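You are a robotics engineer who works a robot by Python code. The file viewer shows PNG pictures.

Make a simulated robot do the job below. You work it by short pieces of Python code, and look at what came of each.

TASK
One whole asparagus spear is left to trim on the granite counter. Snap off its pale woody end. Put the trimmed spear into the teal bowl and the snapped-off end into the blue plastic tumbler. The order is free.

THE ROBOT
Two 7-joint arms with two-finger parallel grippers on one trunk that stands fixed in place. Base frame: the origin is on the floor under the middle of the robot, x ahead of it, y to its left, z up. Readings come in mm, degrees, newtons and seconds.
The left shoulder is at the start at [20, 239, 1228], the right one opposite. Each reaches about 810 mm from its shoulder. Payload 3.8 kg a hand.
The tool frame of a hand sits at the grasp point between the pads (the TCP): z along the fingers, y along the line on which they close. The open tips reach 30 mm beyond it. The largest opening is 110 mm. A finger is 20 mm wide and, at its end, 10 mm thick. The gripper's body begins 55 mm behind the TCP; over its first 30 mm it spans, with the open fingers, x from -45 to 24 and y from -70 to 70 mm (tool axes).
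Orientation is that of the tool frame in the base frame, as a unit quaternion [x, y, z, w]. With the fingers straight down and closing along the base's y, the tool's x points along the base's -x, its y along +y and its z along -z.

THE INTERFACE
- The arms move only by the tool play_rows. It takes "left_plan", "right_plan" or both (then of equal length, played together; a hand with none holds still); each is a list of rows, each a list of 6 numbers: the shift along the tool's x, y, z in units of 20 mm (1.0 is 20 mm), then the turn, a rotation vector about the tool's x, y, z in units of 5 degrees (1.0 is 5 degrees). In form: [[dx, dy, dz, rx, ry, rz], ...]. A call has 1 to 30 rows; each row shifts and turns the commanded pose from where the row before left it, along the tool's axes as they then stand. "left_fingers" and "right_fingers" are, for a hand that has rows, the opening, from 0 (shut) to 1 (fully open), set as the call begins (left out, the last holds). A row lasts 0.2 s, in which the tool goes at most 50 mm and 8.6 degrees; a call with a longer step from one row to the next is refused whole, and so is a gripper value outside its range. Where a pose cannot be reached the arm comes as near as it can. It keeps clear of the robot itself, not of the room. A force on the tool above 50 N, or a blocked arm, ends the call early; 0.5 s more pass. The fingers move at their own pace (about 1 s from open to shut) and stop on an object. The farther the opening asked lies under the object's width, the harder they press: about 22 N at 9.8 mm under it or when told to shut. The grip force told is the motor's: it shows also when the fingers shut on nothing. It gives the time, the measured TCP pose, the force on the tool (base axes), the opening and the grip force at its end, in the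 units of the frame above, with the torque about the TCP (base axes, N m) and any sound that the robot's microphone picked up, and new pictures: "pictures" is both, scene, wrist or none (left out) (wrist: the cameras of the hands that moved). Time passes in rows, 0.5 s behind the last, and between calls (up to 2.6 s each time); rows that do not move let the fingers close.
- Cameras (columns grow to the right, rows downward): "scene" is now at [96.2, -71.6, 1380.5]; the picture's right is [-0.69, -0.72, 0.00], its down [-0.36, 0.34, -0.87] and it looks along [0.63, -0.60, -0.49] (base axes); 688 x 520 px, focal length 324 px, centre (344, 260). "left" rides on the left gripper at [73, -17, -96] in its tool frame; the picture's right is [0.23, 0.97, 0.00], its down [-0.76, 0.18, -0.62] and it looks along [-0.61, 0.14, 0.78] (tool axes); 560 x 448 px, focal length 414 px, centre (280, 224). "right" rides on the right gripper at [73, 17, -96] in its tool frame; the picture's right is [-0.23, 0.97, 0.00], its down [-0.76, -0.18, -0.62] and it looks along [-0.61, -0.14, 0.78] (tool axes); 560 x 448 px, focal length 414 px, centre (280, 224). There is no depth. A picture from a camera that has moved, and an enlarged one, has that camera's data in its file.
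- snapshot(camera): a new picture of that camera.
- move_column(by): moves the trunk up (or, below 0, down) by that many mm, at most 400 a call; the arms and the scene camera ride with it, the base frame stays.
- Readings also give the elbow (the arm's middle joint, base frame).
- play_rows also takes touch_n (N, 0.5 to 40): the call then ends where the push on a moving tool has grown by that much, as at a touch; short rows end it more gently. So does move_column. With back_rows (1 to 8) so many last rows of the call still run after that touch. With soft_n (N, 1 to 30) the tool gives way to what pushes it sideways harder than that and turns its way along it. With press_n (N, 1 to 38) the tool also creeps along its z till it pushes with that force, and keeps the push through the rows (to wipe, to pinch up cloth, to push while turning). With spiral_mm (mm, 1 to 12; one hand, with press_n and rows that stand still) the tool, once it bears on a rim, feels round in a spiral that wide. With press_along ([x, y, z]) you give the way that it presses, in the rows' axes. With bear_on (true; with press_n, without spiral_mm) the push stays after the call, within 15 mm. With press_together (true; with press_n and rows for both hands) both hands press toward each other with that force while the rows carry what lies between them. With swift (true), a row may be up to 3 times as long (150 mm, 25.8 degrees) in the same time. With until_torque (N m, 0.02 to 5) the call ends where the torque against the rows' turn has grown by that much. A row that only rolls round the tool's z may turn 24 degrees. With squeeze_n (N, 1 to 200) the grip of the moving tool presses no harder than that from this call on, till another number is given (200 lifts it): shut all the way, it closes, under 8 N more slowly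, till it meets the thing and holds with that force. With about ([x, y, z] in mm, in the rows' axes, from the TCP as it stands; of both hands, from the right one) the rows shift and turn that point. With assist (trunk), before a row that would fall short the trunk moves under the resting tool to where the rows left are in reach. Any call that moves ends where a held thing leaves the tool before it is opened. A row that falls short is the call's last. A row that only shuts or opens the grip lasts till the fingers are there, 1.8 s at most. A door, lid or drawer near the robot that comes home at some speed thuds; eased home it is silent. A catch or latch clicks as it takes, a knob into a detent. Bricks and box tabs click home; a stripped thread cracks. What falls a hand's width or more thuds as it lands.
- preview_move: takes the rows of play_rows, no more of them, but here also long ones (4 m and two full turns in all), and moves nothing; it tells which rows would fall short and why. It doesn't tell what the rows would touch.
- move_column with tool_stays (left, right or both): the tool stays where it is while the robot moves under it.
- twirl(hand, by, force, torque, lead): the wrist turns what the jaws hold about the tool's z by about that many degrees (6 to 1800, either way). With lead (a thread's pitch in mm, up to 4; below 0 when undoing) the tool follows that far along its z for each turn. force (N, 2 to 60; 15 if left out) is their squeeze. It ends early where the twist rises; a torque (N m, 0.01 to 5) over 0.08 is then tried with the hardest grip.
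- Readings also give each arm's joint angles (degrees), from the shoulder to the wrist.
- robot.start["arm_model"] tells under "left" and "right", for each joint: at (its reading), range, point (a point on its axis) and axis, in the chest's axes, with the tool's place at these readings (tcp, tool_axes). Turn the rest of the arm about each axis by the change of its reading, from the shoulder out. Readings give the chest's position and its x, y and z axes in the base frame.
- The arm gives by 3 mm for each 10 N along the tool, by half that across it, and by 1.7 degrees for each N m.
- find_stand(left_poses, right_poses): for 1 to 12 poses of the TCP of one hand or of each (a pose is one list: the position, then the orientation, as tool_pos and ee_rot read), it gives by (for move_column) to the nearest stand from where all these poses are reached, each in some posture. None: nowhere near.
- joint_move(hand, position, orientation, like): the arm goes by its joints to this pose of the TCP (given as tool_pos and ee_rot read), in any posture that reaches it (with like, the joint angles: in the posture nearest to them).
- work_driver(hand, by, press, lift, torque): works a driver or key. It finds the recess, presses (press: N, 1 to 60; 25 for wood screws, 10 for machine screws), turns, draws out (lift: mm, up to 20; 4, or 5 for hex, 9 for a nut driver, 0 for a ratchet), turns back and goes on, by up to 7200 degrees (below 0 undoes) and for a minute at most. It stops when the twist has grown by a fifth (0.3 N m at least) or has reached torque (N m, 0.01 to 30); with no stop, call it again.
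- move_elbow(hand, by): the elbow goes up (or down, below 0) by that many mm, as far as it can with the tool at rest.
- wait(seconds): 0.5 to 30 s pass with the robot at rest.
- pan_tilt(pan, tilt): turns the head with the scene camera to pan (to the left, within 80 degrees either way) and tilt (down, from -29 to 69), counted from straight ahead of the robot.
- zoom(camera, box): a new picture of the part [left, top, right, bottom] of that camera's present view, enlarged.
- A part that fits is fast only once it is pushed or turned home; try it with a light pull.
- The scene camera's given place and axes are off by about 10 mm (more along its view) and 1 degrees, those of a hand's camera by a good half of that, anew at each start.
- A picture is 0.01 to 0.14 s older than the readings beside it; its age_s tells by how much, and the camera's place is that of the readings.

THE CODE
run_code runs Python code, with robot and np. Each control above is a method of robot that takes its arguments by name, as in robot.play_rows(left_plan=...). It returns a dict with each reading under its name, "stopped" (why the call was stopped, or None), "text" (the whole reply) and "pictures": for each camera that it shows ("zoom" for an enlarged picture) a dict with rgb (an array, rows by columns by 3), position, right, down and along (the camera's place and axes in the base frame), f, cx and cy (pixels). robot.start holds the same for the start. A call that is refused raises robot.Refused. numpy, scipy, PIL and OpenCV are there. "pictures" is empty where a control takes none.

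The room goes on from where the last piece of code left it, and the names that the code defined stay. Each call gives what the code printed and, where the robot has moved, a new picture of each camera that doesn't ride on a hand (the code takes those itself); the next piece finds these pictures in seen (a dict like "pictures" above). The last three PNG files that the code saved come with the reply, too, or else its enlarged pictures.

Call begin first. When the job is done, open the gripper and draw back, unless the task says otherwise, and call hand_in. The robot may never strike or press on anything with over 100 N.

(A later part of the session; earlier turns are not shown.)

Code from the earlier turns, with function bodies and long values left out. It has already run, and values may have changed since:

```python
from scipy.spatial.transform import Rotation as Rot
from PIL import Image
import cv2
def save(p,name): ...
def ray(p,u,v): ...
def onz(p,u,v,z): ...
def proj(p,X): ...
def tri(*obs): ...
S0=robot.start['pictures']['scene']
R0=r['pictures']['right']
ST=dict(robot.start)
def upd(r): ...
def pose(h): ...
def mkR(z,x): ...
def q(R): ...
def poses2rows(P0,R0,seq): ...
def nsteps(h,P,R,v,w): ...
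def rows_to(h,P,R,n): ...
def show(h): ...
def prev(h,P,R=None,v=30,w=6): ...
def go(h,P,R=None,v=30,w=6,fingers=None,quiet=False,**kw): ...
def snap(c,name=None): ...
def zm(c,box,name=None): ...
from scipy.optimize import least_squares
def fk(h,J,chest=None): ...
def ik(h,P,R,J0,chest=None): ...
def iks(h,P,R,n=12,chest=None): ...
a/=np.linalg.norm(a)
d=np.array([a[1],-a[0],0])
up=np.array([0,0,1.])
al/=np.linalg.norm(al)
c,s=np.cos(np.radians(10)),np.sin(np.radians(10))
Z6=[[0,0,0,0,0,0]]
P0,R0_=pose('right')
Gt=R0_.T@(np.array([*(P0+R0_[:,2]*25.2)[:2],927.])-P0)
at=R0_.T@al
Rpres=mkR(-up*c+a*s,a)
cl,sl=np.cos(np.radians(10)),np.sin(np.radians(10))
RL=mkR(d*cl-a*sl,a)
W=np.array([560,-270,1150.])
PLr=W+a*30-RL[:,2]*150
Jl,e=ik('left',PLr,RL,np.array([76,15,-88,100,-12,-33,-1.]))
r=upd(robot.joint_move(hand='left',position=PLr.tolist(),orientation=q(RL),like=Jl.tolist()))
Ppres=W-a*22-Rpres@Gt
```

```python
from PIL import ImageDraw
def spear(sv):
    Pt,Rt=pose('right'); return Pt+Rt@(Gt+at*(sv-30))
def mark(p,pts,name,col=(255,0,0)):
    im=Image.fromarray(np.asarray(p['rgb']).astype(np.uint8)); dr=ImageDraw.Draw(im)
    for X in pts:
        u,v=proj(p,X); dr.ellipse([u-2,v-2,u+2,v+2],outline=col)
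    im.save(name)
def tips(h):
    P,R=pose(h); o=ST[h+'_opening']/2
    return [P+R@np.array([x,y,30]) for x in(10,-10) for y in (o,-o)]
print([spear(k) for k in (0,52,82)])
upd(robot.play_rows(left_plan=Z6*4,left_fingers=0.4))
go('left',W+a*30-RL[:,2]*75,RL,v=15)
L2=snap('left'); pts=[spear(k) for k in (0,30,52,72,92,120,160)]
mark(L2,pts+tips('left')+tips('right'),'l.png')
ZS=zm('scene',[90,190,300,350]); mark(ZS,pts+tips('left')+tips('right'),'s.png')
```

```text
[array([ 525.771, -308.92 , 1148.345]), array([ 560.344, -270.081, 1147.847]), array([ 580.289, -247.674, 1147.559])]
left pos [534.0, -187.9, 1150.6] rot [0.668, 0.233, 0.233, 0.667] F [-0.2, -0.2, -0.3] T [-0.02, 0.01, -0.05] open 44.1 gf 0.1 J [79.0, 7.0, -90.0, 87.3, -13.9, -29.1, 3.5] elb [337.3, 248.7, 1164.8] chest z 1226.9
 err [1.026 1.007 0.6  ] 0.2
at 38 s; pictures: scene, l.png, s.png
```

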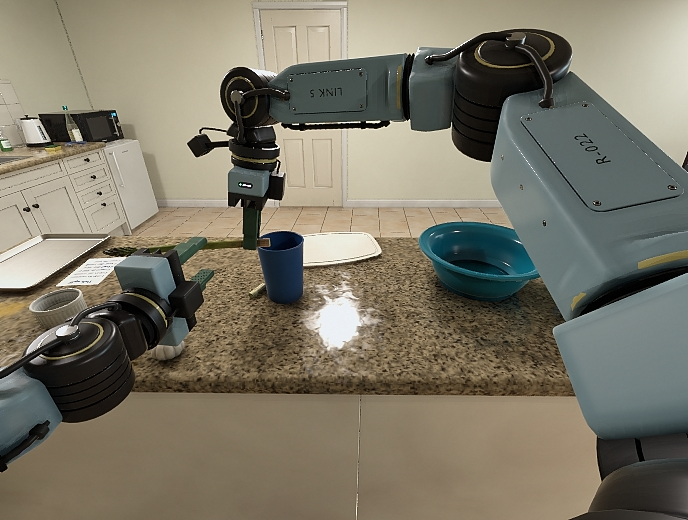

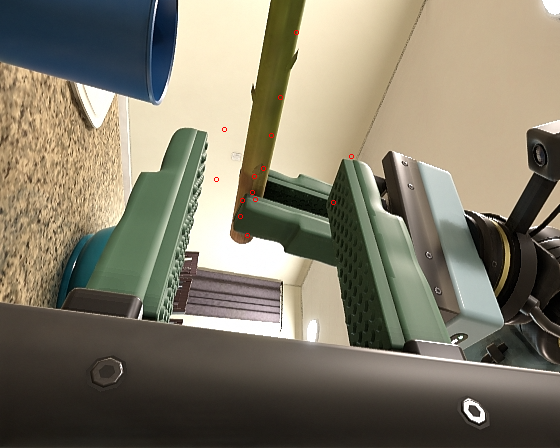

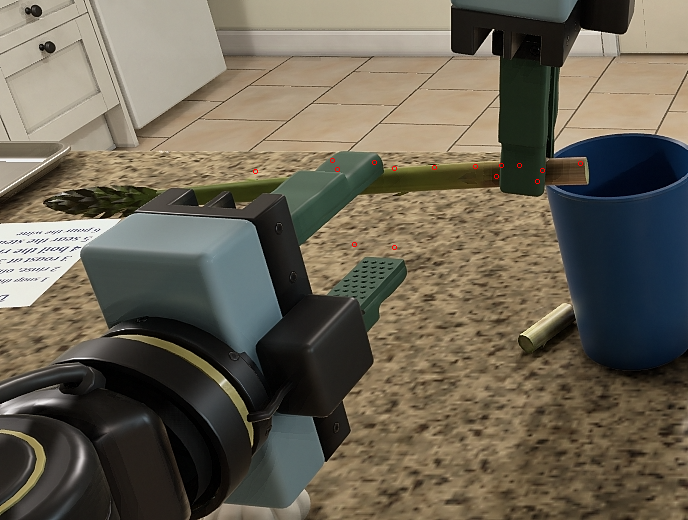

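```python
GL=spear(82)-up*0.7
PL=GL-RL[:,2]*8
go('left',PL,RL,v=8,touch_n=4)
L3=snap('left'); mark(L3,pts+tips('left'),'l.png')
R8=snap('right'); mark(R8,pts+tips('left')+tips('right'),'r.png')
ZS=zm('scene',[170,190,300,290],'s.png')
```

```text
left pos [574.2, -242.0, 1147.5] rot [0.665, 0.235, 0.238, 0.668] F [-0.2, -0.6, -0.4] T [0.04, -0.01, -0.01] open 44.1 gf 0.1 J [77.3, -5.8, -86.7, 65.5, -17.6, -20.2, 4.2] elb [329.3, 175.6, 1161.4] chest z 1226.9
 err [ 0.05  -1.09   0.195] 0.5
at 41 s; pictures: scene, l.png, r.png, s.png
```

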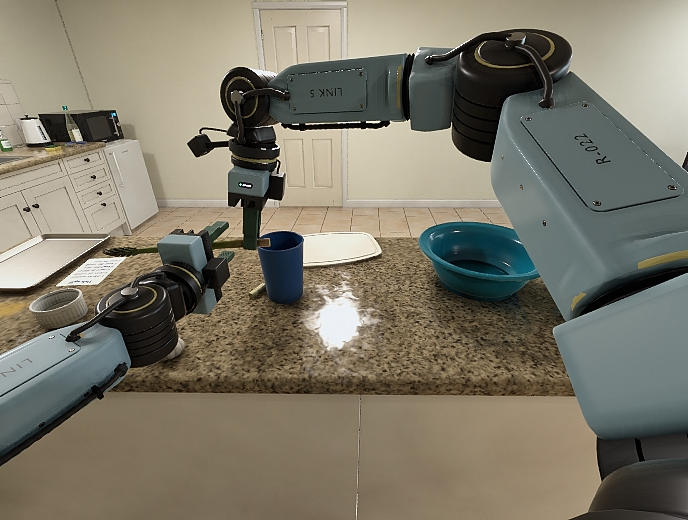

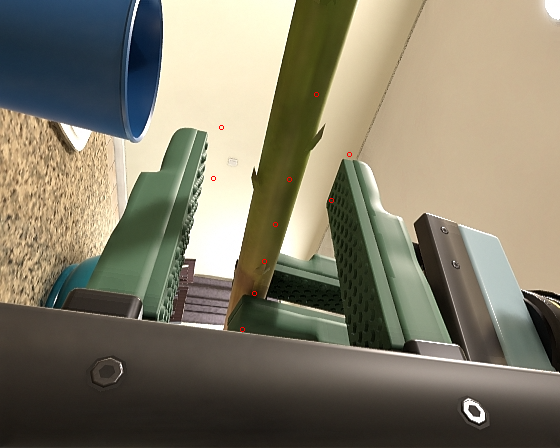

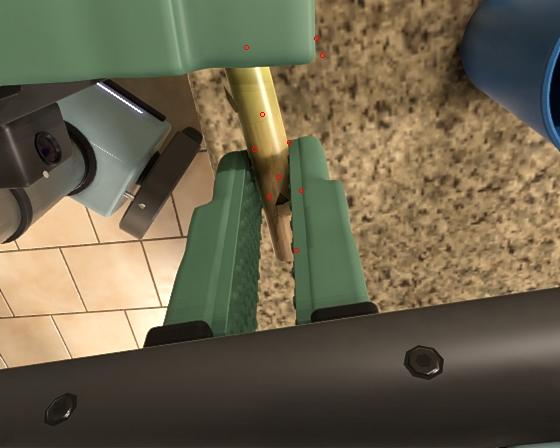

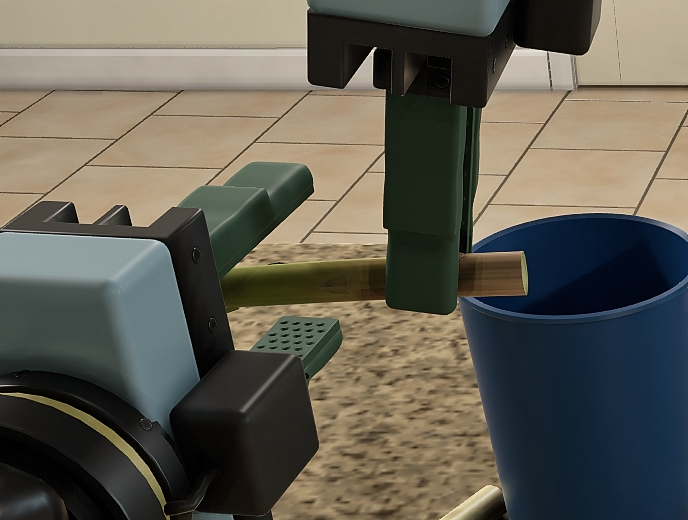

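```python
r=upd(robot.play_rows(left_plan=Z6*7,left_fingers=0.0,squeeze_n=20)); show('left'); show('right'); print(r['text'][-300:])
L4=snap('left','l.png'); R9=snap('right','r.png')
ZS=zm('scene',[170,190,300,290],'s.png')
```

```text
left pos [574.1, -242.0, 1147.9] rot [0.664, 0.235, 0.236, 0.67] F [-0.4, 0.1, 2.6] T [-0.08, 0.07, 0.05] open 11.4 gf 22.6 J [77.2, -5.8, -86.6, 65.6, -17.7, -20.2, 4.3] elb [330.5, 179.7, 1155.1] chest z 1226.9
right pos [541.6, -289.3, 1173.1] rot [0.909, 0.409, 0.079, -0.033] F [-0.3, -0.8, -3.3] T [-0.05, 0.02, 0.02] open 12.1 gf 16.5 J [-54.8, 140.0, 54.8, 76.5, -58.6, 77.3, -21.5] elb [242.0, -428.6, 1363.0] chest z 1226.9
.5, -58.6, 77.3, -21.5]
right_elbow: [242.0, -428.6, 1363.0]
left joints allow a turn about the tool's z of: [260.0, -140.0]
trunk travel left (down, up): [-325.0, 245.0]
chest position: [0.4, -0.1, 1226.9]
chest axes: [[1.0, 0.0, 0.0], [0.0, 1.0, 0.0], [0.0, 0.0, 1.0]]
head pan, tilt: [-43.6, 29.4]
at 43 s; pictures: scene, l.png, r.png, s.png
```

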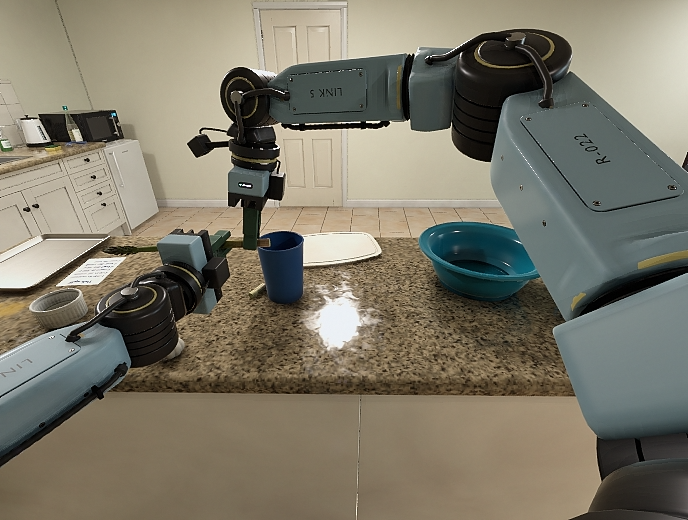

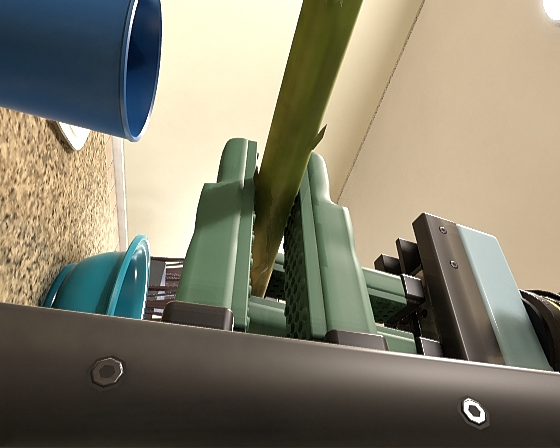

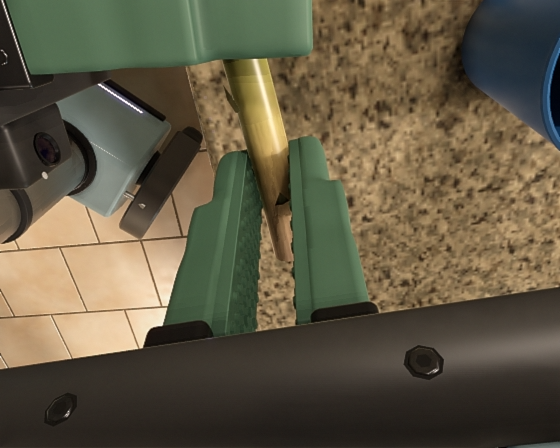

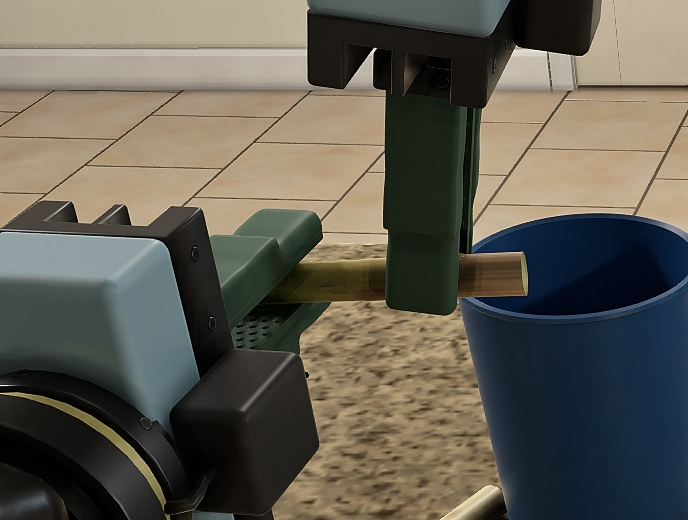

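```python
PLh,RLh=pose('left')
sp_pts={k:spear(k) for k in (0,20,30,40,52,72,82,92)}
upd(robot.play_rows(right_plan=Z6*5,right_fingers=0.4))
P0,R0_=pose('right')
go('right',P0+up*40-a*15,R0_,v=10)
go('right',[400,-440,1270],R0_,v=30)
show('left')
ZS=zm('scene',[90,190,300,350]); mark(ZS,list(sp_pts.values()),'s.png')
for sx in (1,-1):
    print(sx); iks('right',W-a*150,mkR(a,sx*d),n=14)
```

```text
right pos [533.3, -301.0, 1214.8] rot [0.909, 0.408, 0.08, -0.033] F [-0.2, -0.3, 1.1] T [-0.01, -0.02, -0.01] open 44.3 gf 0.1 J [-50.4, 139.6, 55.0, 74.8, -56.6, 82.3, -23.0] elb [231.8, -429.1, 1378.5] chest z 1226.9
 err [-1.491  0.161  2.   ] 0.2
right pos [403.2, -441.5, 1270.2] rot [0.908, 0.409, 0.08, -0.033] F [0.7, 0.5, 0.6] T [-0.04, 0.01, -0.03] open 44.3 gf 0.2 J [-29.1, 112.9, 51.6, 89.5, -64.2, 100.6, -28.8] elb [105.6, -525.5, 1345.6] chest z 1229.5
 err [ 3.2 -1.5  0.2] 0.1
left pos [574.3, -241.8, 1147.3] rot [0.664, 0.235, 0.237, 0.669] F [-0.2, 0.2, -1.0] T [-0.03, -0.01, 0.02] open 11.3 gf 22.1 J [76.9, -5.8, -86.6, 65.4, -18.0, -20.1, 4.2] elb [328.5, 176.8, 1159.3] chest z 1229.5
1
   0 [-46.  89.  32. 103.  14.  38. -22.] elbow [  47. -561. 1220.] margin 20.0
   2 [  38.    6.   53.  103. -106.  112.   41.] elbow [ 231. -295.  990.] margin 3.0
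   3 [  38.    6.   53.  103.   74. -112. -139.] elbow [ 231. -295.  990.] margin 3.0
   4 [ 11.  39.  25. 103. -71.  68.  39.] elbow [  92. -449.  994.] margin 41.0
   5 [ 19.  26.  33. 103. -83.  83.  43.] elbow [ 135. -395.  970.] margin 32.0
   10 [   8.   42.   23.  103.  113.  -64. -142.] elbow [  81. -464. 1006.] margin 30.0
   11 [ 44.  90. -58. 103.  16.  38. -23.] elbow [  48. -561. 1224.] margin 41.0
   12 [ 84.  90. -98. 103.  15.  38. -23.] elbow [  47. -561. 1222.] margin 41.0
   13 [ 16.  30.  31. 103. -79.  77.  42.] elbow [ 119. -414.  976.] margin 38.0
-1
   0 [  10.   40.   25.  103.  -70.   67. -141.] elbow [  88. -454.  997.] margin 31.0
   1 [ 101.   90. -115.  103.   15.   38.  157.] elbow [  47. -561. 1222.] margin 15.0
   2 [  38.    6.   53.  103. -106.  112. -139.] elbow [ 231. -295.  990.] margin 3.0
   3 [ 130.   23.  144.  103.  -82. -102.  -64.] elbow [ 258. -379. 1399.] margin 3.0
   4 [-45.  89.  32. 103.  14.  38. 158.] elbow [  47. -561. 1220.] margin 14.0
   5 [  22.   22.   36.  103.  -87.   88. -137.] elbow [ 152. -376.  967.] margin 27.0
   6 [   8.   42.   23.  103.  -67.   64. -142.] elbow [  81. -463. 1005.] margin 30.0
   7 [   8.   42.   23.  103.  -67.   64. -142.] elbow [  81. -463. 1005.] margin 30.0
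   8 [   0.   92.  -16.  103. -161.  -38.  -26.] elbow [  49. -561. 1232.] margin 3.0
   10 [ -8.  74.   8. 103. 161. -39.   5.] elbow [  37. -550. 1143.] margin 3.0
   11 [  -2.   92.  -14.  103. -161.  -39.  -26.] elbow [  50. -561. 1232.] margin 3.0
   13 [  -4.   92.  -12.  103. -161.  -39.  -26.] elbow [  50. -561. 1232.] margin 3.0
at 48 s; pictures: scene, s.png
```

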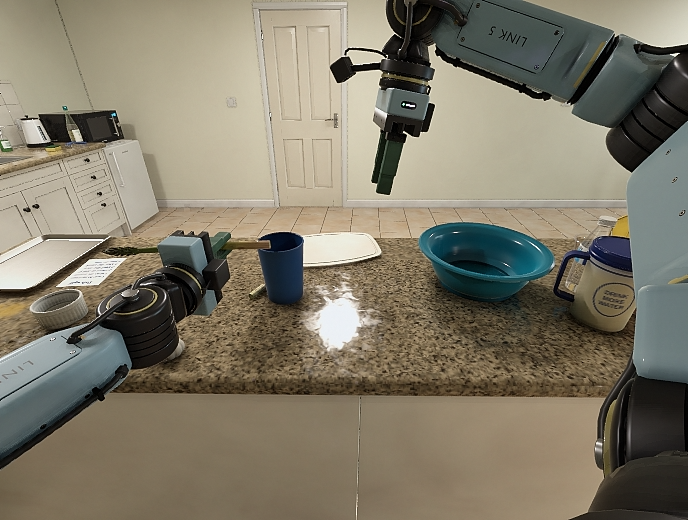

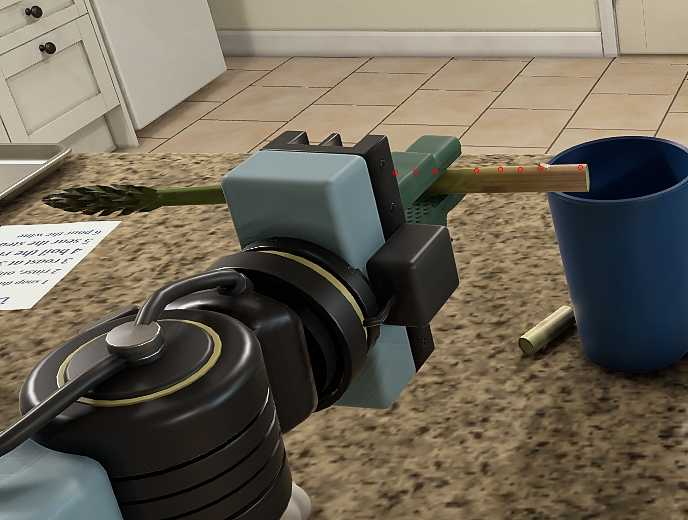

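```python
RE=mkR(a,d)
PRr=W-a*200+up*50
Jr,e=ik('right',PRr,RE,np.array([45,70,-55,103,-10,40,0.])); print(PRr,Jr,e)
J0=np.array(ST['right_joint angles'])
for t in np.linspace(0,1,9):
    p,R,pts_=fk('right',J0+(Jr-J0)*t); print(round(t,2),p.round(0),R[:,2].round(2),pts_[3].round(0),pts_[5].round(0))
```

```text
[ 427.874 -420.143 1200.   ] [ 52.92   99.211 -63.327 103.508  14.595  44.415 -15.883] 0.011674142590656607
0.0 [ 402. -441. 1270.] [ 0.12  0.13 -0.98] [ 108. -526. 1349.] [ 380. -465. 1458.]
0.12 [ 393. -433. 1258.] [ 0.13  0.29 -0.95] [  86. -532. 1348.] [ 368. -488. 1438.]
0.25 [ 386. -425. 1248.] [ 0.16  0.46 -0.87] [  65. -538. 1343.] [ 355. -513. 1414.]
0.38 [ 383. -417. 1242.] [ 0.22  0.62 -0.76] [  47. -544. 1333.] [ 341. -535. 1385.]
0.5 [ 384. -412. 1237.] [ 0.29  0.74 -0.6 ] [  32. -549. 1320.] [ 329. -553. 1351.]
0.62 [ 390. -409. 1233.] [ 0.38  0.82 -0.43] [  20. -553. 1305.] [ 319. -566. 1315.]
0.75 [ 400. -411. 1228.] [ 0.47  0.85 -0.26] [  12. -556. 1288.] [ 311. -571. 1276.]
0.88 [ 413. -415. 1217.] [ 0.57  0.82 -0.11] [   9. -559. 1271.] [ 305. -570. 1237.]
1.0 [ 428. -420. 1200.] [ 0.66  0.75 -0.  ] [   8. -561. 1255.] [ 302. -563. 1200.]
at 48 s; pictures: none, as the robot has not moved
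```

```python
r=upd(robot.joint_move(hand='right',position=PRr.tolist(),orientation=q(RE),like=Jr.tolist())); print(r['stopped']); show('right')
butt=sp_pts[0]; print(butt)
go('right',butt-a*75,RE,v=20)
show('left')
R10=snap('right'); mark(R10,list(sp_pts.values())+tips('left')+tips('right'),'r.png')
L5=snap('left','l.png')
```

```text
None
right pos [426.8, -420.1, 1198.8] rot [0.662, -0.251, 0.25, -0.661] F [0.1, -0.4, 0.4] T [0.01, -0.02, -0.01] open 44.3 gf 0.1 J [51.2, 99.3, -62.1, 103.7, 15.2, 44.1, -16.5] elb [8.5, -561.3, 1254.6] chest z 1231.7
[ 524.569 -308.55  1148.57 ]
right pos [475.4, -364.6, 1150.1] rot [-0.66, 0.247, -0.248, 0.665] F [0.4, 0.4, 0.3] T [0.04, 0.02, 0.03] open 44.3 gf 0.1 J [49.5, 86.6, -62.0, 102.5, 12.6, 35.0, -21.0] elb [62.3, -557.6, 1213.5] chest z 1231.7
 err [0.378 0.253 1.53 ] 0.6
left pos [573.8, -241.9, 1147.6] rot [0.664, 0.235, 0.237, 0.669] F [-0.4, 0.2, 0.1] T [-0.01, -0.01, -0.01] open 11.3 gf 22.0 J [76.6, -5.8, -86.4, 65.3, -18.4, -20.0, 4.3] elb [326.8, 176.2, 1158.3] chest z 1231.7
at 53 s; pictures: scene, r.png, l.png
```

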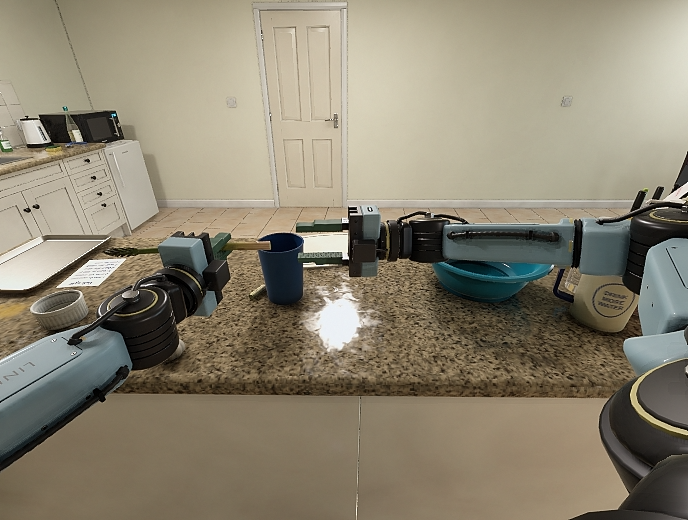

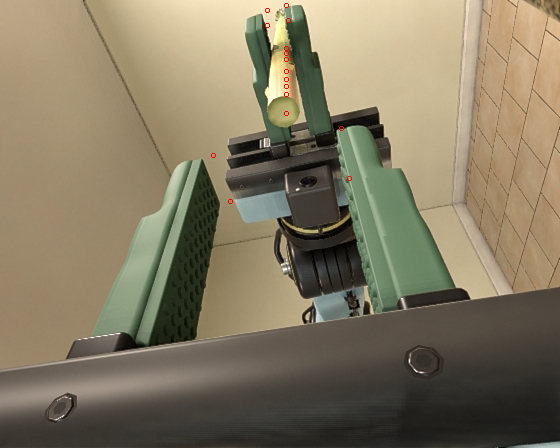

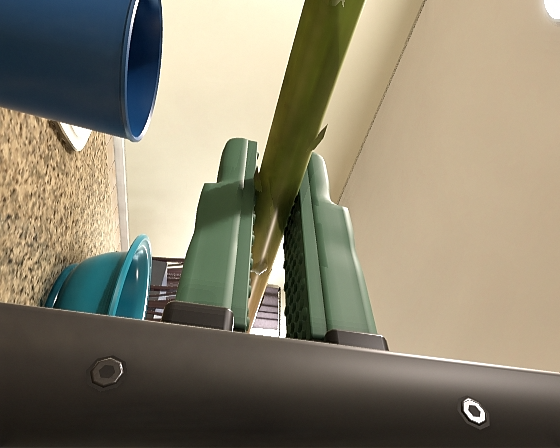

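```python
PE=butt+a*4+d*2-up*0.5
go('right',PE,RE,v=8,touch_n=4)
R11=snap('right'); mark(R11,list(sp_pts.values())+tips('left')+tips('right'),'r.png')
ZS=zm('scene',[200,200,320,290],'s.png')
```

```text
right pos [529.5, -305.8, 1148.0] rot [0.663, -0.251, 0.25, -0.66] F [-0.2, -0.2, -0.3] T [0.01, -0.03, 0.02] open 44.3 gf 0.0 J [56.5, 74.2, -64.1, 99.7, 0.6, 25.0, -11.4] elb [120.7, -539.8, 1178.1] chest z 1231.7
 err [ 0.787  1.068 -0.07 ] 0.3
at 57 s; pictures: scene, r.png, s.png
```

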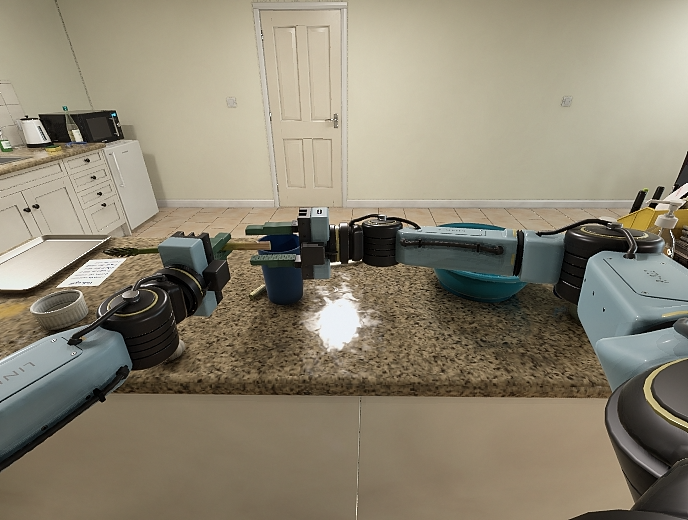

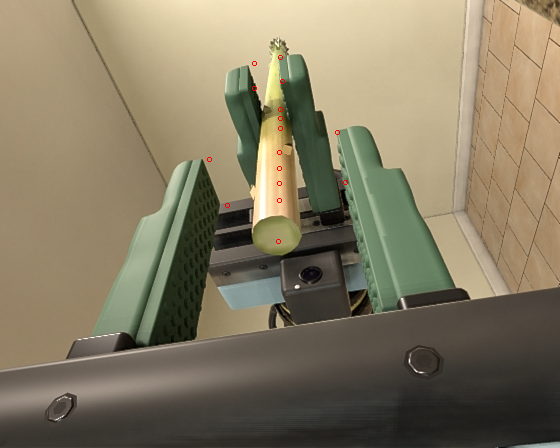

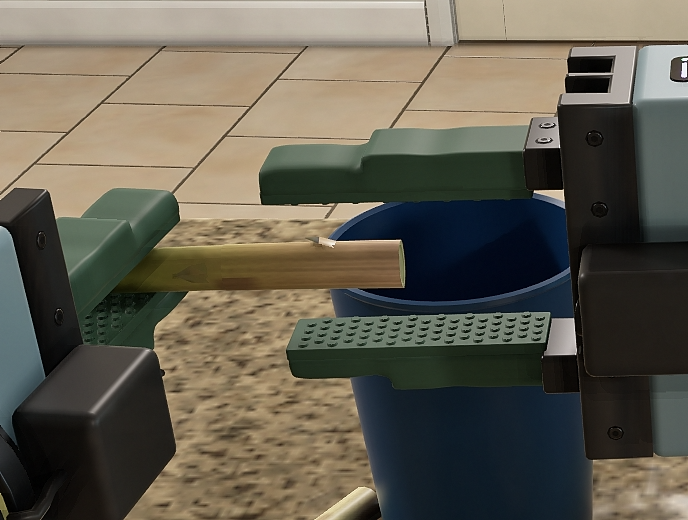

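```python
r=upd(robot.play_rows(right_plan=Z6*7,right_fingers=0.0,squeeze_n=200)); show('left'); show('right')
R12=snap('right','r.png')
ZS=zm('scene',[200,200,320,290],'s.png')
Wb=sp_pts[52]+d*1.5; print(Wb)
```

```text
left pos [574.1, -241.9, 1147.4] rot [0.664, 0.235, 0.237, 0.669] F [-0.1, -0.5, 0.4] T [-0.03, 0.04, -0.04] open 11.3 gf 21.8 J [76.6, -5.8, -86.4, 65.3, -18.4, -20.0, 4.3] elb [326.8, 176.2, 1158.3] chest z 1231.7
right pos [529.2, -306.0, 1148.2] rot [0.663, -0.251, 0.25, -0.66] F [0.7, 0.1, 1.2] T [0.03, -0.01, 0.0] open 12.9 gf 22.1 J [56.4, 74.2, -64.1, 99.8, 0.7, 25.0, -11.5] elb [120.7, -539.8, 1178.1] chest z 1231.7
[ 560.305 -270.736 1148.021]
at 59 s; pictures: scene, r.png, s.png
```

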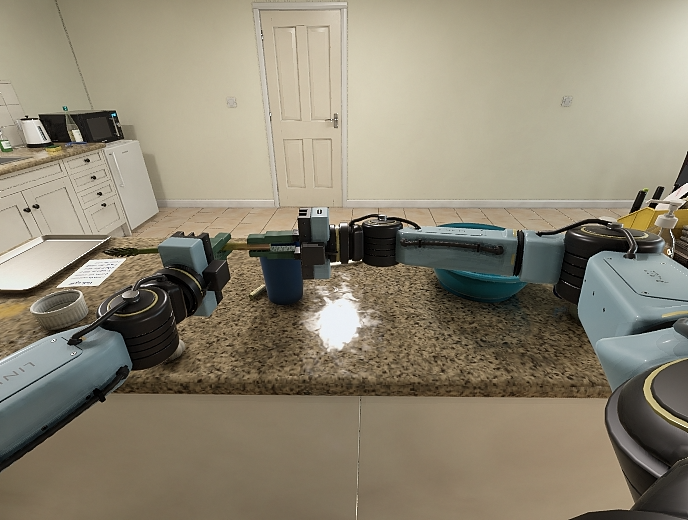

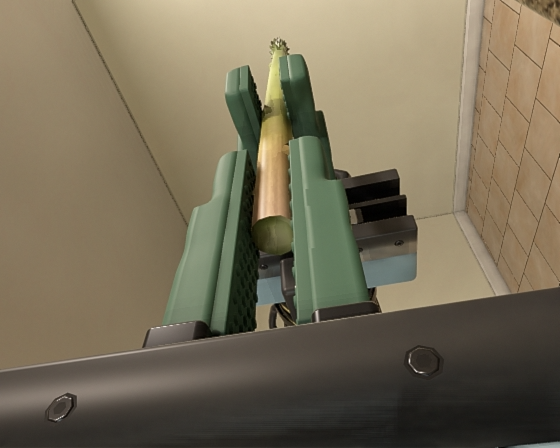

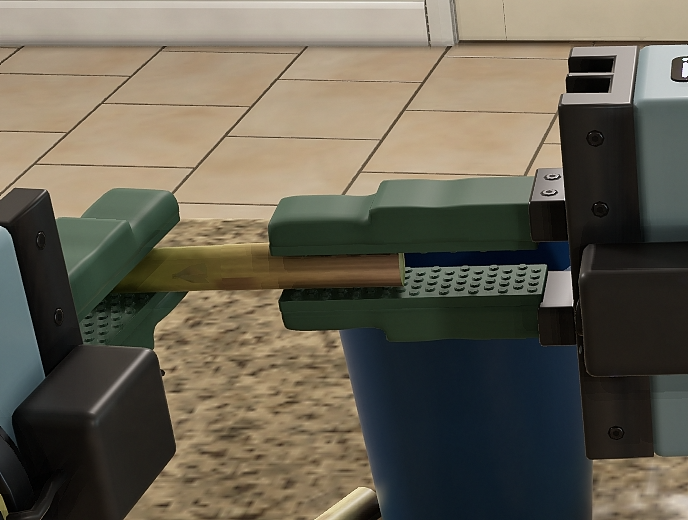

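```python
PLb,RLb=pose('left')
def bend_step(deg,n=3):
    P0,R0=pose('left')
    seq=[]
    for i in range(1,n+1):
        Q=Rot.from_rotvec(d*np.radians(deg*i/n)).as_matrix(); seq.append((Wb+Q@(P0-Wb),Q@R0))
    r=upd(robot.play_rows(left_plan=poses2rows(P0,R0,seq)+Z6*2))
    P1,R1=pose('left'); ang=np.degrees(Rot.from_matrix(R1@RLb.T).as_rotvec()@d)
    extra=[k for k in r if 'sound' in k.lower()]
    print(round(ang,1),'L F',ST['left_force'],'Td',round(np.array(ST['left_wrist_torque'])@d,3),'op',ST['left_opening'],'| R F',ST['right_force'],'Td',round(np.array(ST['right_wrist_torque'])@d,3),'op',ST['right_opening'],r['stopped'],[(k,r[k]) for k in extra])
    return r
for i in range(3):
    r=bend_step(4)
print(r['text'])
ZS=zm('scene',[200,200,320,290],'s.png')
```

```text
3.7 L F [1.1, 0.0, 0.1] Td -0.257 op 11.3 | R F [-0.2, 1.3, 0.6] Td 0.107 op 12.9 None []
7.9 L F [-0.7, -0.6, -1.2] Td 0.008 op 11.3 | R F [0.1, 0.4, -0.1] Td 0.037 op 12.9 None []
11.8 L F [0.3, -0.6, -0.4] Td -0.035 op 11.3 | R F [0.4, 0.4, -0.1] Td -0.013 op 12.9 None []
t: 62.3
left_tool_pos: [574.1, -242.9, 1153.5]
left_ee_rot: [0.697, 0.172, 0.299, 0.628]
left_force: [0.3, -0.6, -0.4]
left_mean force: [0.13, -0.25, -0.06]
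left_wrist_torque: [-0.02, 0.03, 0.0]
left_opening: 11.3
left_gripper_force: 22.0
left_joint angles: [84.3, -5.7, -95.5, 66.4, -15.2, -22.3, 2.0]
left_elbow: [334.0, 178.3, 1194.7]
right_tool_pos: [529.3, -306.0, 1148.1]
right_ee_rot: [0.662, -0.251, 0.25, -0.66]
right_force: [0.4, 0.4, -0.1]
right_mean force: [-0.12, 0.16, 0.31]
right_wrist_torque: [0.0, 0.02, -0.04]
right_opening: 12.9
right_gripper_force: 21.5
right_joint angles: [56.6, 74.2, -64.1, 99.8, 0.6, 24.9, -11.3]
right_elbow: [122.4, -540.6, 1178.8]
left joints allow a turn about the tool's z of: [240.0, -160.0]
trunk travel left (down, up): [-325.0, 245.0]
chest position: [0.1, 1.9, 1231.2]
chest axes: [[1.0, 0.0, -0.0001], [0.0, 1.0, 0.0], [0.0001, 0.0, 1.0]]
head pan, tilt: [-43.6, 29.4]
at 62 s; pictures: scene, s.png
```

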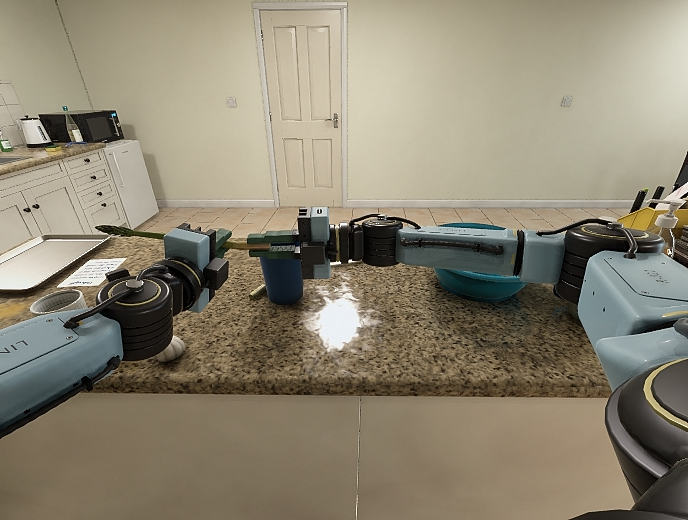

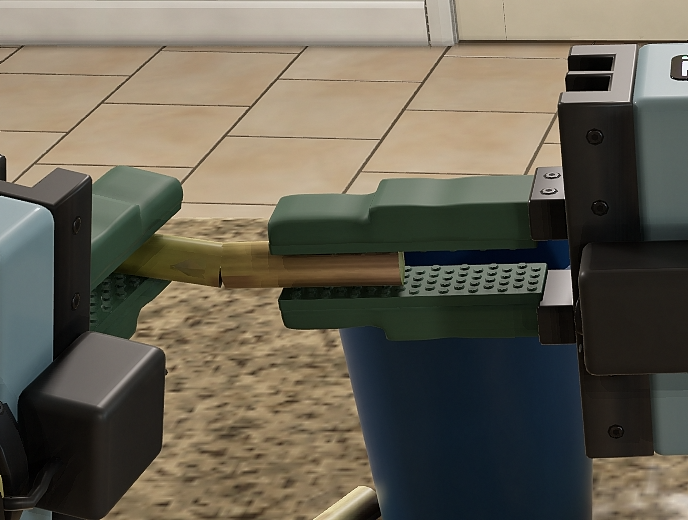

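```python
r=bend_step(6)
P0,R0_=pose('right')
r=go('right',P0-a*30,R0_,v=4,touch_n=4)
show('left')
ZS=zm('scene',[190,200,330,305],'s.png')
R13=snap('right','r.png')
```

```text
17.7 L F [-0.5, -0.2, -0.8] Td 0.023 op 11.3 | R F [-0.3, -0.4, -0.8] Td 0.01 op 12.9 None []
right pos [509.3, -328.5, 1150.2] rot [0.662, -0.251, 0.25, -0.66] F [-0.2, -1.4, -0.6] T [0.03, 0.02, 0.01] open 12.9 gf 22.6 J [53.0, 79.0, -61.9, 101.4, 4.5, 27.9, -14.3] elb [96.2, -550.5, 1188.3] chest z 1231.2
 err [-0.181  0.021  2.2  ] 0.0
left pos [572.9, -242.2, 1156.1] rot [0.711, 0.139, 0.329, 0.606] F [0.7, 0.5, -0.2] T [0.0, -0.03, 0.01] open 11.3 gf 22.5 J [87.6, -6.0, -99.1, 66.7, -12.9, -23.1, -0.9] elb [337.8, 175.6, 1215.1] chest z 1231.2
at 65 s; pictures: scene, s.png, r.png
```

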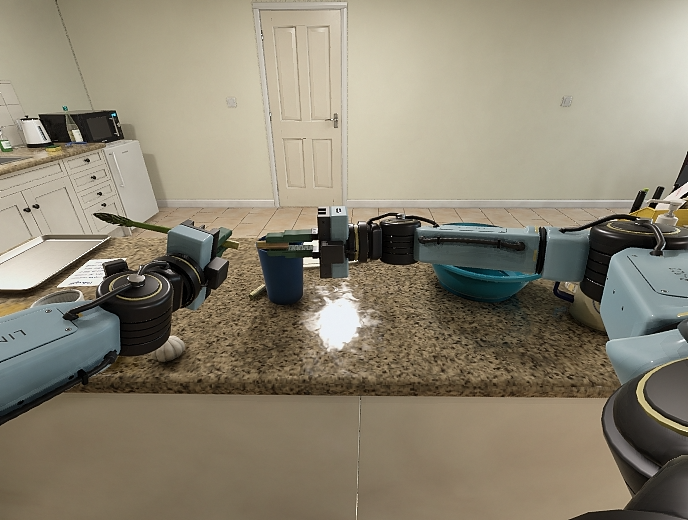

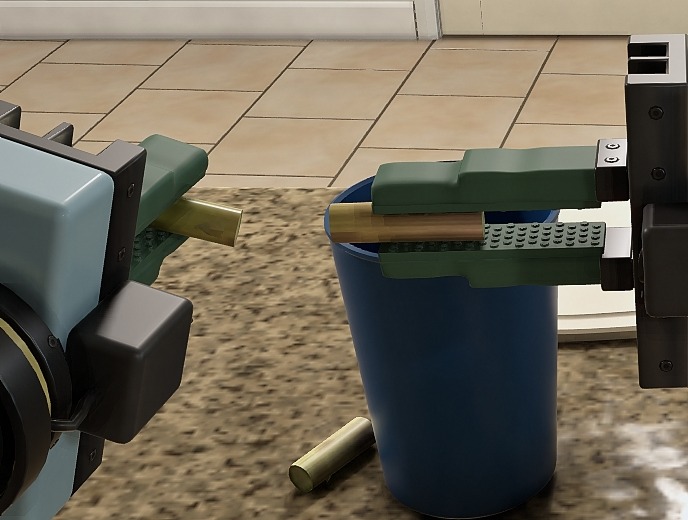

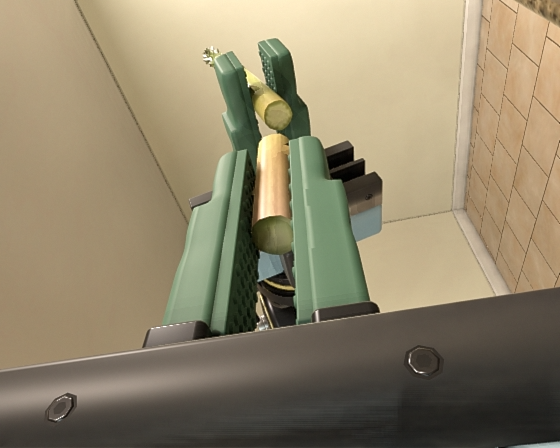

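```python
go('left',PLb-RLb[:,2]*50+a*20,RLb,v=12,w=3)
def fitcircle(obs,z0,c0,r0):
    def f(x):
        out=[]
        for p,u,v in obs:
            X=onz(p,u,v,x[2]); out.append(np.linalg.norm(X[:2]-x[:2])-x[3])
        return out
    s=least_squares(f,[c0[0],c0[1],z0,r0]); return s.x,np.round(s.fun,1)
T=np.array([675,-423,0.]); rad=np.array([655,-184,0.]);rad/=np.linalg.norm(rad)
for th in (15,20,25,30):
    zt=-up*np.cos(np.radians(th))+rad*np.sin(np.radians(th))
    for sx in (1,-1):
        Rr=mkR(zt,sx*rad); P=T+up*1022-rad*8
        J,e=ik('right',P,Rr,np.array([95,35,-85,50,-80,70,0 if sx==1 else -150.])); print(th,sx,J.round(0),round(e,1))
```

```text
left pos [555.4, -187.7, 1148.2] rot [0.665, 0.231, 0.239, 0.669] F [-0.3, 0.8, -0.1] T [0.03, 0.04, 0.01] open 11.3 gf 22.5 J [77.8, 5.7, -89.0, 81.6, -17.7, -25.1, 5.5] elb [337.2, 242.1, 1162.9] chest z 1231.2
 err [-0.45   0.328  1.181] 0.5
15 1 [ 88.  21. -94.  11. -88.  72.   6.] 1.1
15 -1 [  88.   26.  -93.   20.  -90.   72. -169.] 2.6
20 1 [ 89.  33. -96.  35. -92.  67.  20.] 0.0
20 -1 [  89.   33.  -96.   35.  -92.   66. -160.] 0.0
25 1 [ 89.  38. -96.  46. -97.  62.  27.] 0.0
25 -1 [  89.   38.  -97.   46.  -97.   61. -153.] 0.0
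30 1 [  88.   42.  -95.   54. -103.   58.   33.] 0.0
30 -1 [  89.   42.  -97.   54. -102.   57. -146.] 0.0
at 67 s; pictures: scene
```

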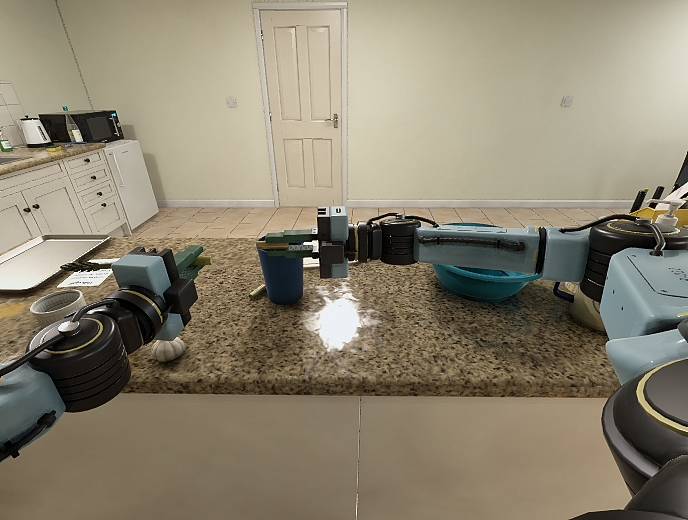

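```python
th=np.radians(21); zt=-up*np.cos(th)+rad*np.sin(th); RT=mkR(zt,rad)
P1=np.array([560,-400,1180.])
go('right',P1,RT,v=15,w=5)
PH=T+up*1140-rad*25
prev('right',PH,RT)
go('right',PH,RT,v=15)
R14=snap('right')
ring=lambda c,r,z,n=24:[np.array([c[0]+r*np.cos(t),c[1]+r*np.sin(t),z]) for t in np.linspace(0,2*np.pi,n,endpoint=False)]
mark(R14,ring(T,53,1057)+tips('right'),'r.png')
```

```text
right pos [559.9, -400.2, 1177.9] rot [0.974, -0.135, 0.182, 0.027] F [0.6, -0.3, 0.3] T [0.0, 0.0, 0.01] open 12.9 gf 22.1 J [105.9, 54.6, -91.2, 80.6, -97.0, 87.3, 41.1] elb [220.5, -484.9, 1283.1] chest z 1227.2
 err [-0.1 -0.2 -2.1] 0.3
every row is in reach
right pos [651.9, -416.5, 1139.6] rot [0.974, -0.135, 0.182, 0.025] F [0.1, 0.2, 0.0] T [0.0, 0.04, 0.01] open 12.9 gf 22.2 J [99.3, 37.6, -90.8, 46.0, -96.7, 79.4, 24.4] elb [291.4, -411.1, 1270.6] chest z 1227.2
 err [ 0.968 -0.261 -0.4  ] 0.2
at 73 s; pictures: scene, r.png
```

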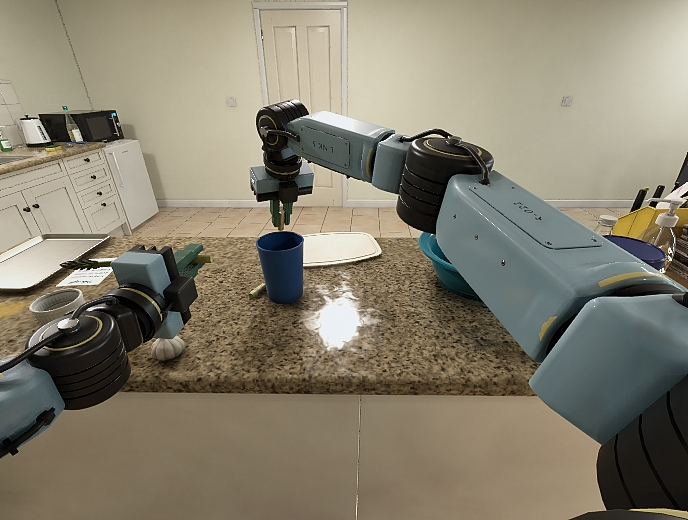

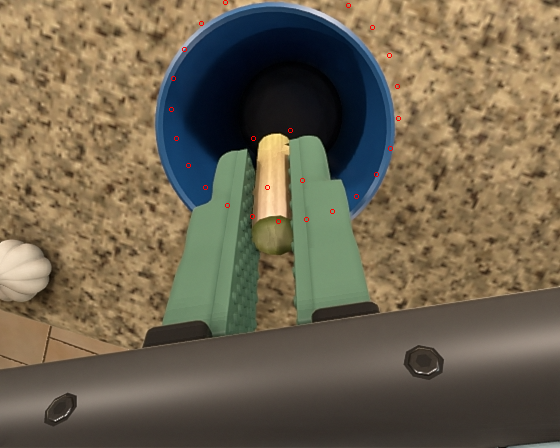

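```python
im=np.asarray(R14['rgb']).astype(int)
m=((im[...,2]-im[...,0])>15).astype(np.uint8); m[300:]=0
m=cv2.morphologyEx(m,cv2.MORPH_OPEN,np.ones((3,3),np.uint8))
obs=[]
for ang in list(range(-130,131,13)):
    dv=np.array([np.sin(np.radians(ang)),-np.cos(np.radians(ang))]); last=None
    for rr in np.arange(95,140,0.5):
        u,v=np.array([276,122])+dv*rr
        if v<0: last=None;break
        if m[int(v),int(u)]: last=(u,v)
    if last and abs(ang)<125: obs.append((R14,last[0]+5,last[1]-5))
o0=[(R0,u+5,v-3) for u,v in [(274,306),(347,300),(308,282),(285,289),(333,287)]]
oS=[(S0,u-3,v-3) for u,v in [(256.6,241.5),(304,240),(281,231.6),(279.5,251.3)]]
print(fitcircle(obs+o0,1060,T,53)); print(fitcircle(obs+o0+oS,1060,T,53))
ZS=zm('scene',[230,160,350,310],'s.png')
```

```text
(array([ 669.081, -417.349, 1067.262,   53.598]), array([-1.4, -0.6, -0.3, -0.2, -0.1, -0.3,  0.1,  0.8,  0.5,  1.1,  0.7,
        0.8,  0.4,  0.2, -4. ,  2.2,  0.4, -0.8,  0.3]))
(array([ 669.004, -417.022, 1068.793,   53.274]), array([-2. , -1.1, -0.8, -0.5, -0.3, -0.4,  0.1,  1.2,  1. ,  1.5,  1. ,
        1.2,  0.6,  0.4, -3.2,  2.4,  2.2,  0.9,  1.5,  2.6, -4.5, -1.1,
       -2.8]))
at 73 s; pictures: s.png
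```

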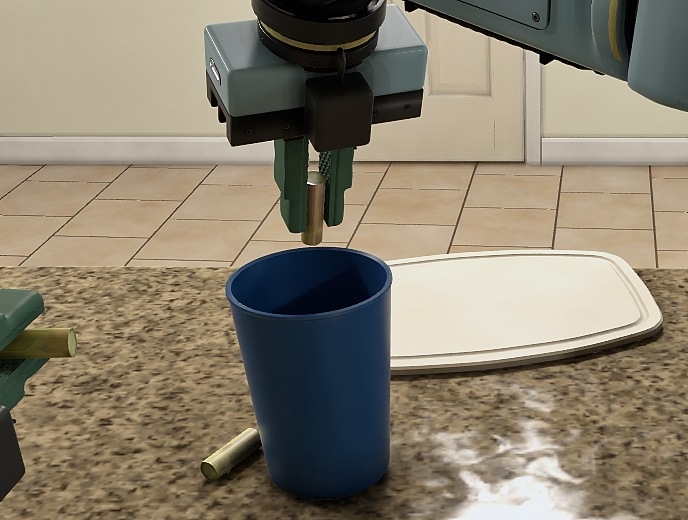

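```python
T=np.array([669,-417,0.])
th=np.radians(17); zt=-up*np.cos(th)+rad*np.sin(th); RT=mkR(zt,rad)
PT=T+up*1039-rad*6
prev('right',PT,RT)
go('right',PT+up*50-rad*6,RT,v=12)
go('right',PT,RT,v=5,touch_n=2)
R15=snap('right','r.png')
ZS=zm('scene',[230,190,350,310],'s.png')
```

```text
every row is in reach
right pos [657.6, -412.1, 1090.4] rot [0.98, -0.135, 0.143, 0.019] F [0.2, 0.0, 0.9] T [0.01, 0.01, -0.02] open 12.9 gf 22.3 J [94.4, 33.0, -90.5, 37.0, -94.8, 78.5, 20.0] elb [306.3, -390.2, 1248.9] chest z 1227.2
 err [0.153 1.655 1.4  ] 0.4
right pos [662.6, -416.8, 1036.0] rot [0.98, -0.135, 0.146, 0.022] F [-0.4, -0.4, 1.0] T [-0.04, 0.0, 0.0] open 12.8 gf 22.1 J [89.3, 31.2, -90.5, 32.8, -95.0, 72.9, 18.2] elb [309.8, -376.8, 1224.8] chest z 1227.2
 err [-0.624 -1.423 -3.   ] 0.2
at 77 s; pictures: scene, r.png, s.png
```

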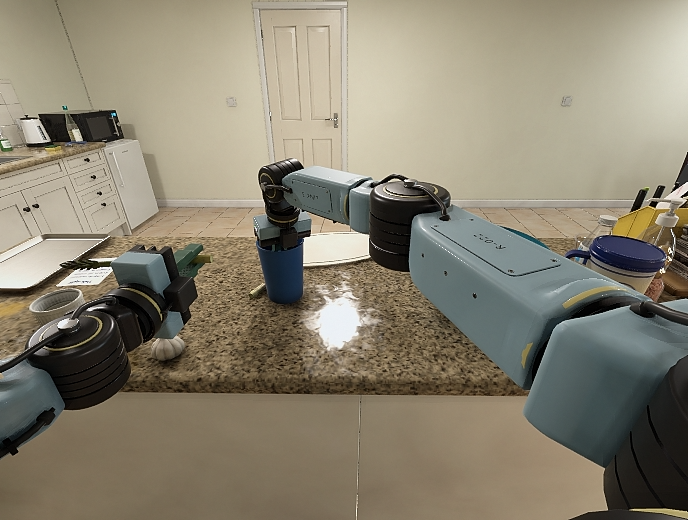

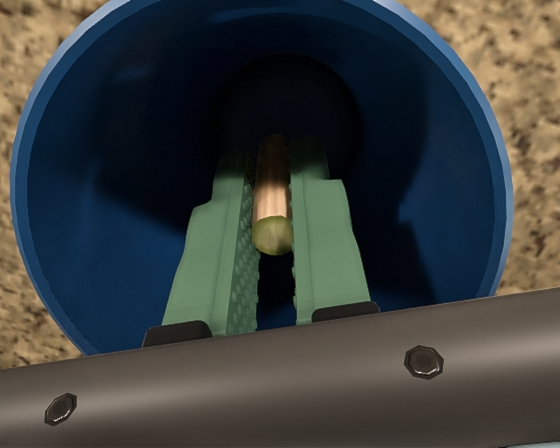

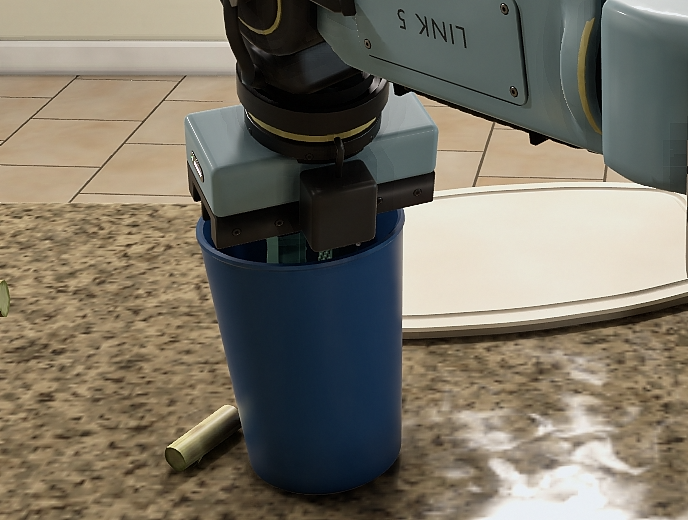

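```python
r=upd(robot.play_rows(right_plan=Z6*6,right_fingers=0.27)); show('right'); print([l for l in r['text'].split('\n') if 'sound' in l.lower() or 'heard' in l.lower()], r['stopped'])
R16=snap('right')
im=np.asarray(R16['rgb']).astype(float)/255; Image.fromarray((im**0.5*255).astype(np.uint8)).save('r1.png')
P0,R0_=pose('right')
go('right',P0+up*100-rad*15,R0_,v=12)
R17=snap('right')
im=np.asarray(R17['rgb']).astype(float)/255; Image.fromarray((im**0.5*255).astype(np.uint8)).save('r2.png')
```

```text
right pos [663.7, -416.3, 1039.2] rot [0.98, -0.135, 0.146, 0.022] F [0.5, 0.3, 0.4] T [0.0, -0.01, -0.01] open 29.6 gf 0.0 J [89.4, 31.2, -90.5, 32.9, -95.0, 72.9, 18.2] elb [309.8, -376.8, 1224.8] chest z 1227.2
[] None
right pos [647.9, -413.5, 1138.9] rot [0.98, -0.135, 0.146, 0.022] F [-0.4, -0.7, -0.3] T [-0.01, -0.01, 0.03] open 29.6 gf 0.1 J [99.1, 34.5, -90.0, 40.0, -95.4, 83.2, 21.1] elb [296.5, -395.6, 1272.5] chest z 1227.2
 err [-1.359 -1.257 -0.3  ] 0.0
at 81 s; pictures: scene, r1.png, r2.png
```

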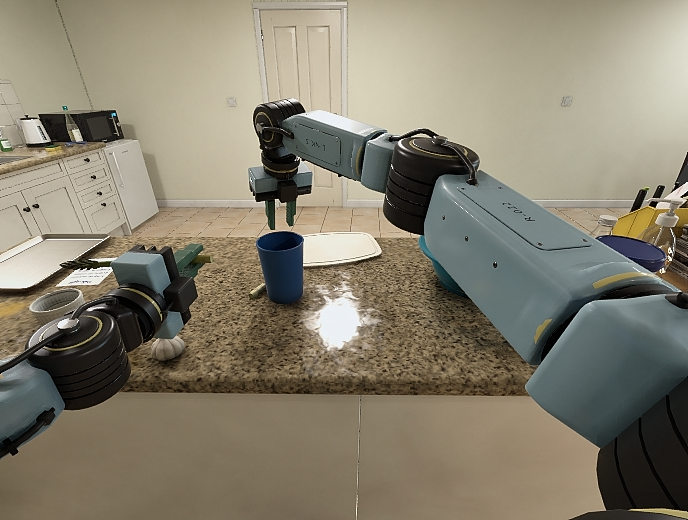

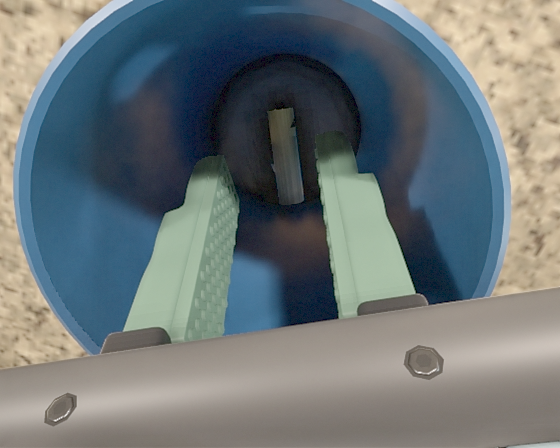

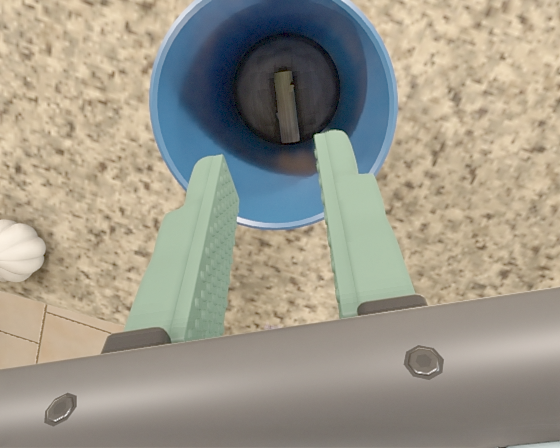

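```python
oB=[(S0,u-3,v-3) for u,v in [(419,242),(440,225),(470,222),(510,229),(545,245),(555,262),(540,276),(510,282),(470,277),(435,260)]]
oB0=[(R0,u+5,v-3) for u,v in [(0,77),(40,110),(68,150),(79,195),(20,264)]]
print(fitcircle(oB+oB0,1010,[340,-760],140))
print('pitcher base',onz(S0,600,320,920),'bottle',onz(S0,580,288,920),'soap',onz(S0,645,310,920))
for z in (1080,1100,1120): print(onz(S0,627,250,z))
```

```text
(array([ 374.565, -793.622, 1031.005,  152.791]), array([ 1.6,  0.4,  4.9,  0.1, -0.8, -3.7, -3.8,  4.1,  6.6, -3.1,  2.1,
        2. , -1.2, -6.9, -2.1]))
pitcher base [ 110.11  -855.145  920.   ] bottle [ 175.399 -965.042  920.   ] soap [  48.263 -970.567  920.   ]
[ 121.486 -876.672 1080.   ]
[ 119.803 -823.09  1100.   ]
[ 118.12  -769.507 1120.   ]
at 81 s; pictures: none, as the robot has not moved
```

```python
Bc=np.array([375,-794,0.]); radB=np.array([355,-555,0.]);radB/=np.linalg.norm(radB)
th=np.radians(22); RB=mkR(-up*np.cos(th)+radB*np.sin(th),radB)
go('right',[590,-440,1180],v=20,fingers=0.9,quiet=True)
PB=Bc-radB*50+up*1200
prev('right',PB,RB)
go('right',PB,RB,v=25)
R18=snap('right'); mark(R18,ring(Bc,152,1031,36),'r.png')
```

```text
every row is in reach
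right pos [349.2, -753.4, 1200.8] rot [0.861, -0.471, 0.169, 0.091] F [-0.3, 0.7, -0.3] T [-0.02, 0.02, 0.02] open 98.6 gf 0.1 J [111.6, 84.8, -83.9, 63.3, -113.3, 96.4, 30.1] elb [70.9, -557.1, 1253.7] chest z 1229.7
 err [ 1.142 -1.52   0.8  ] 0.2
at 86 s; pictures: scene, r.png
```

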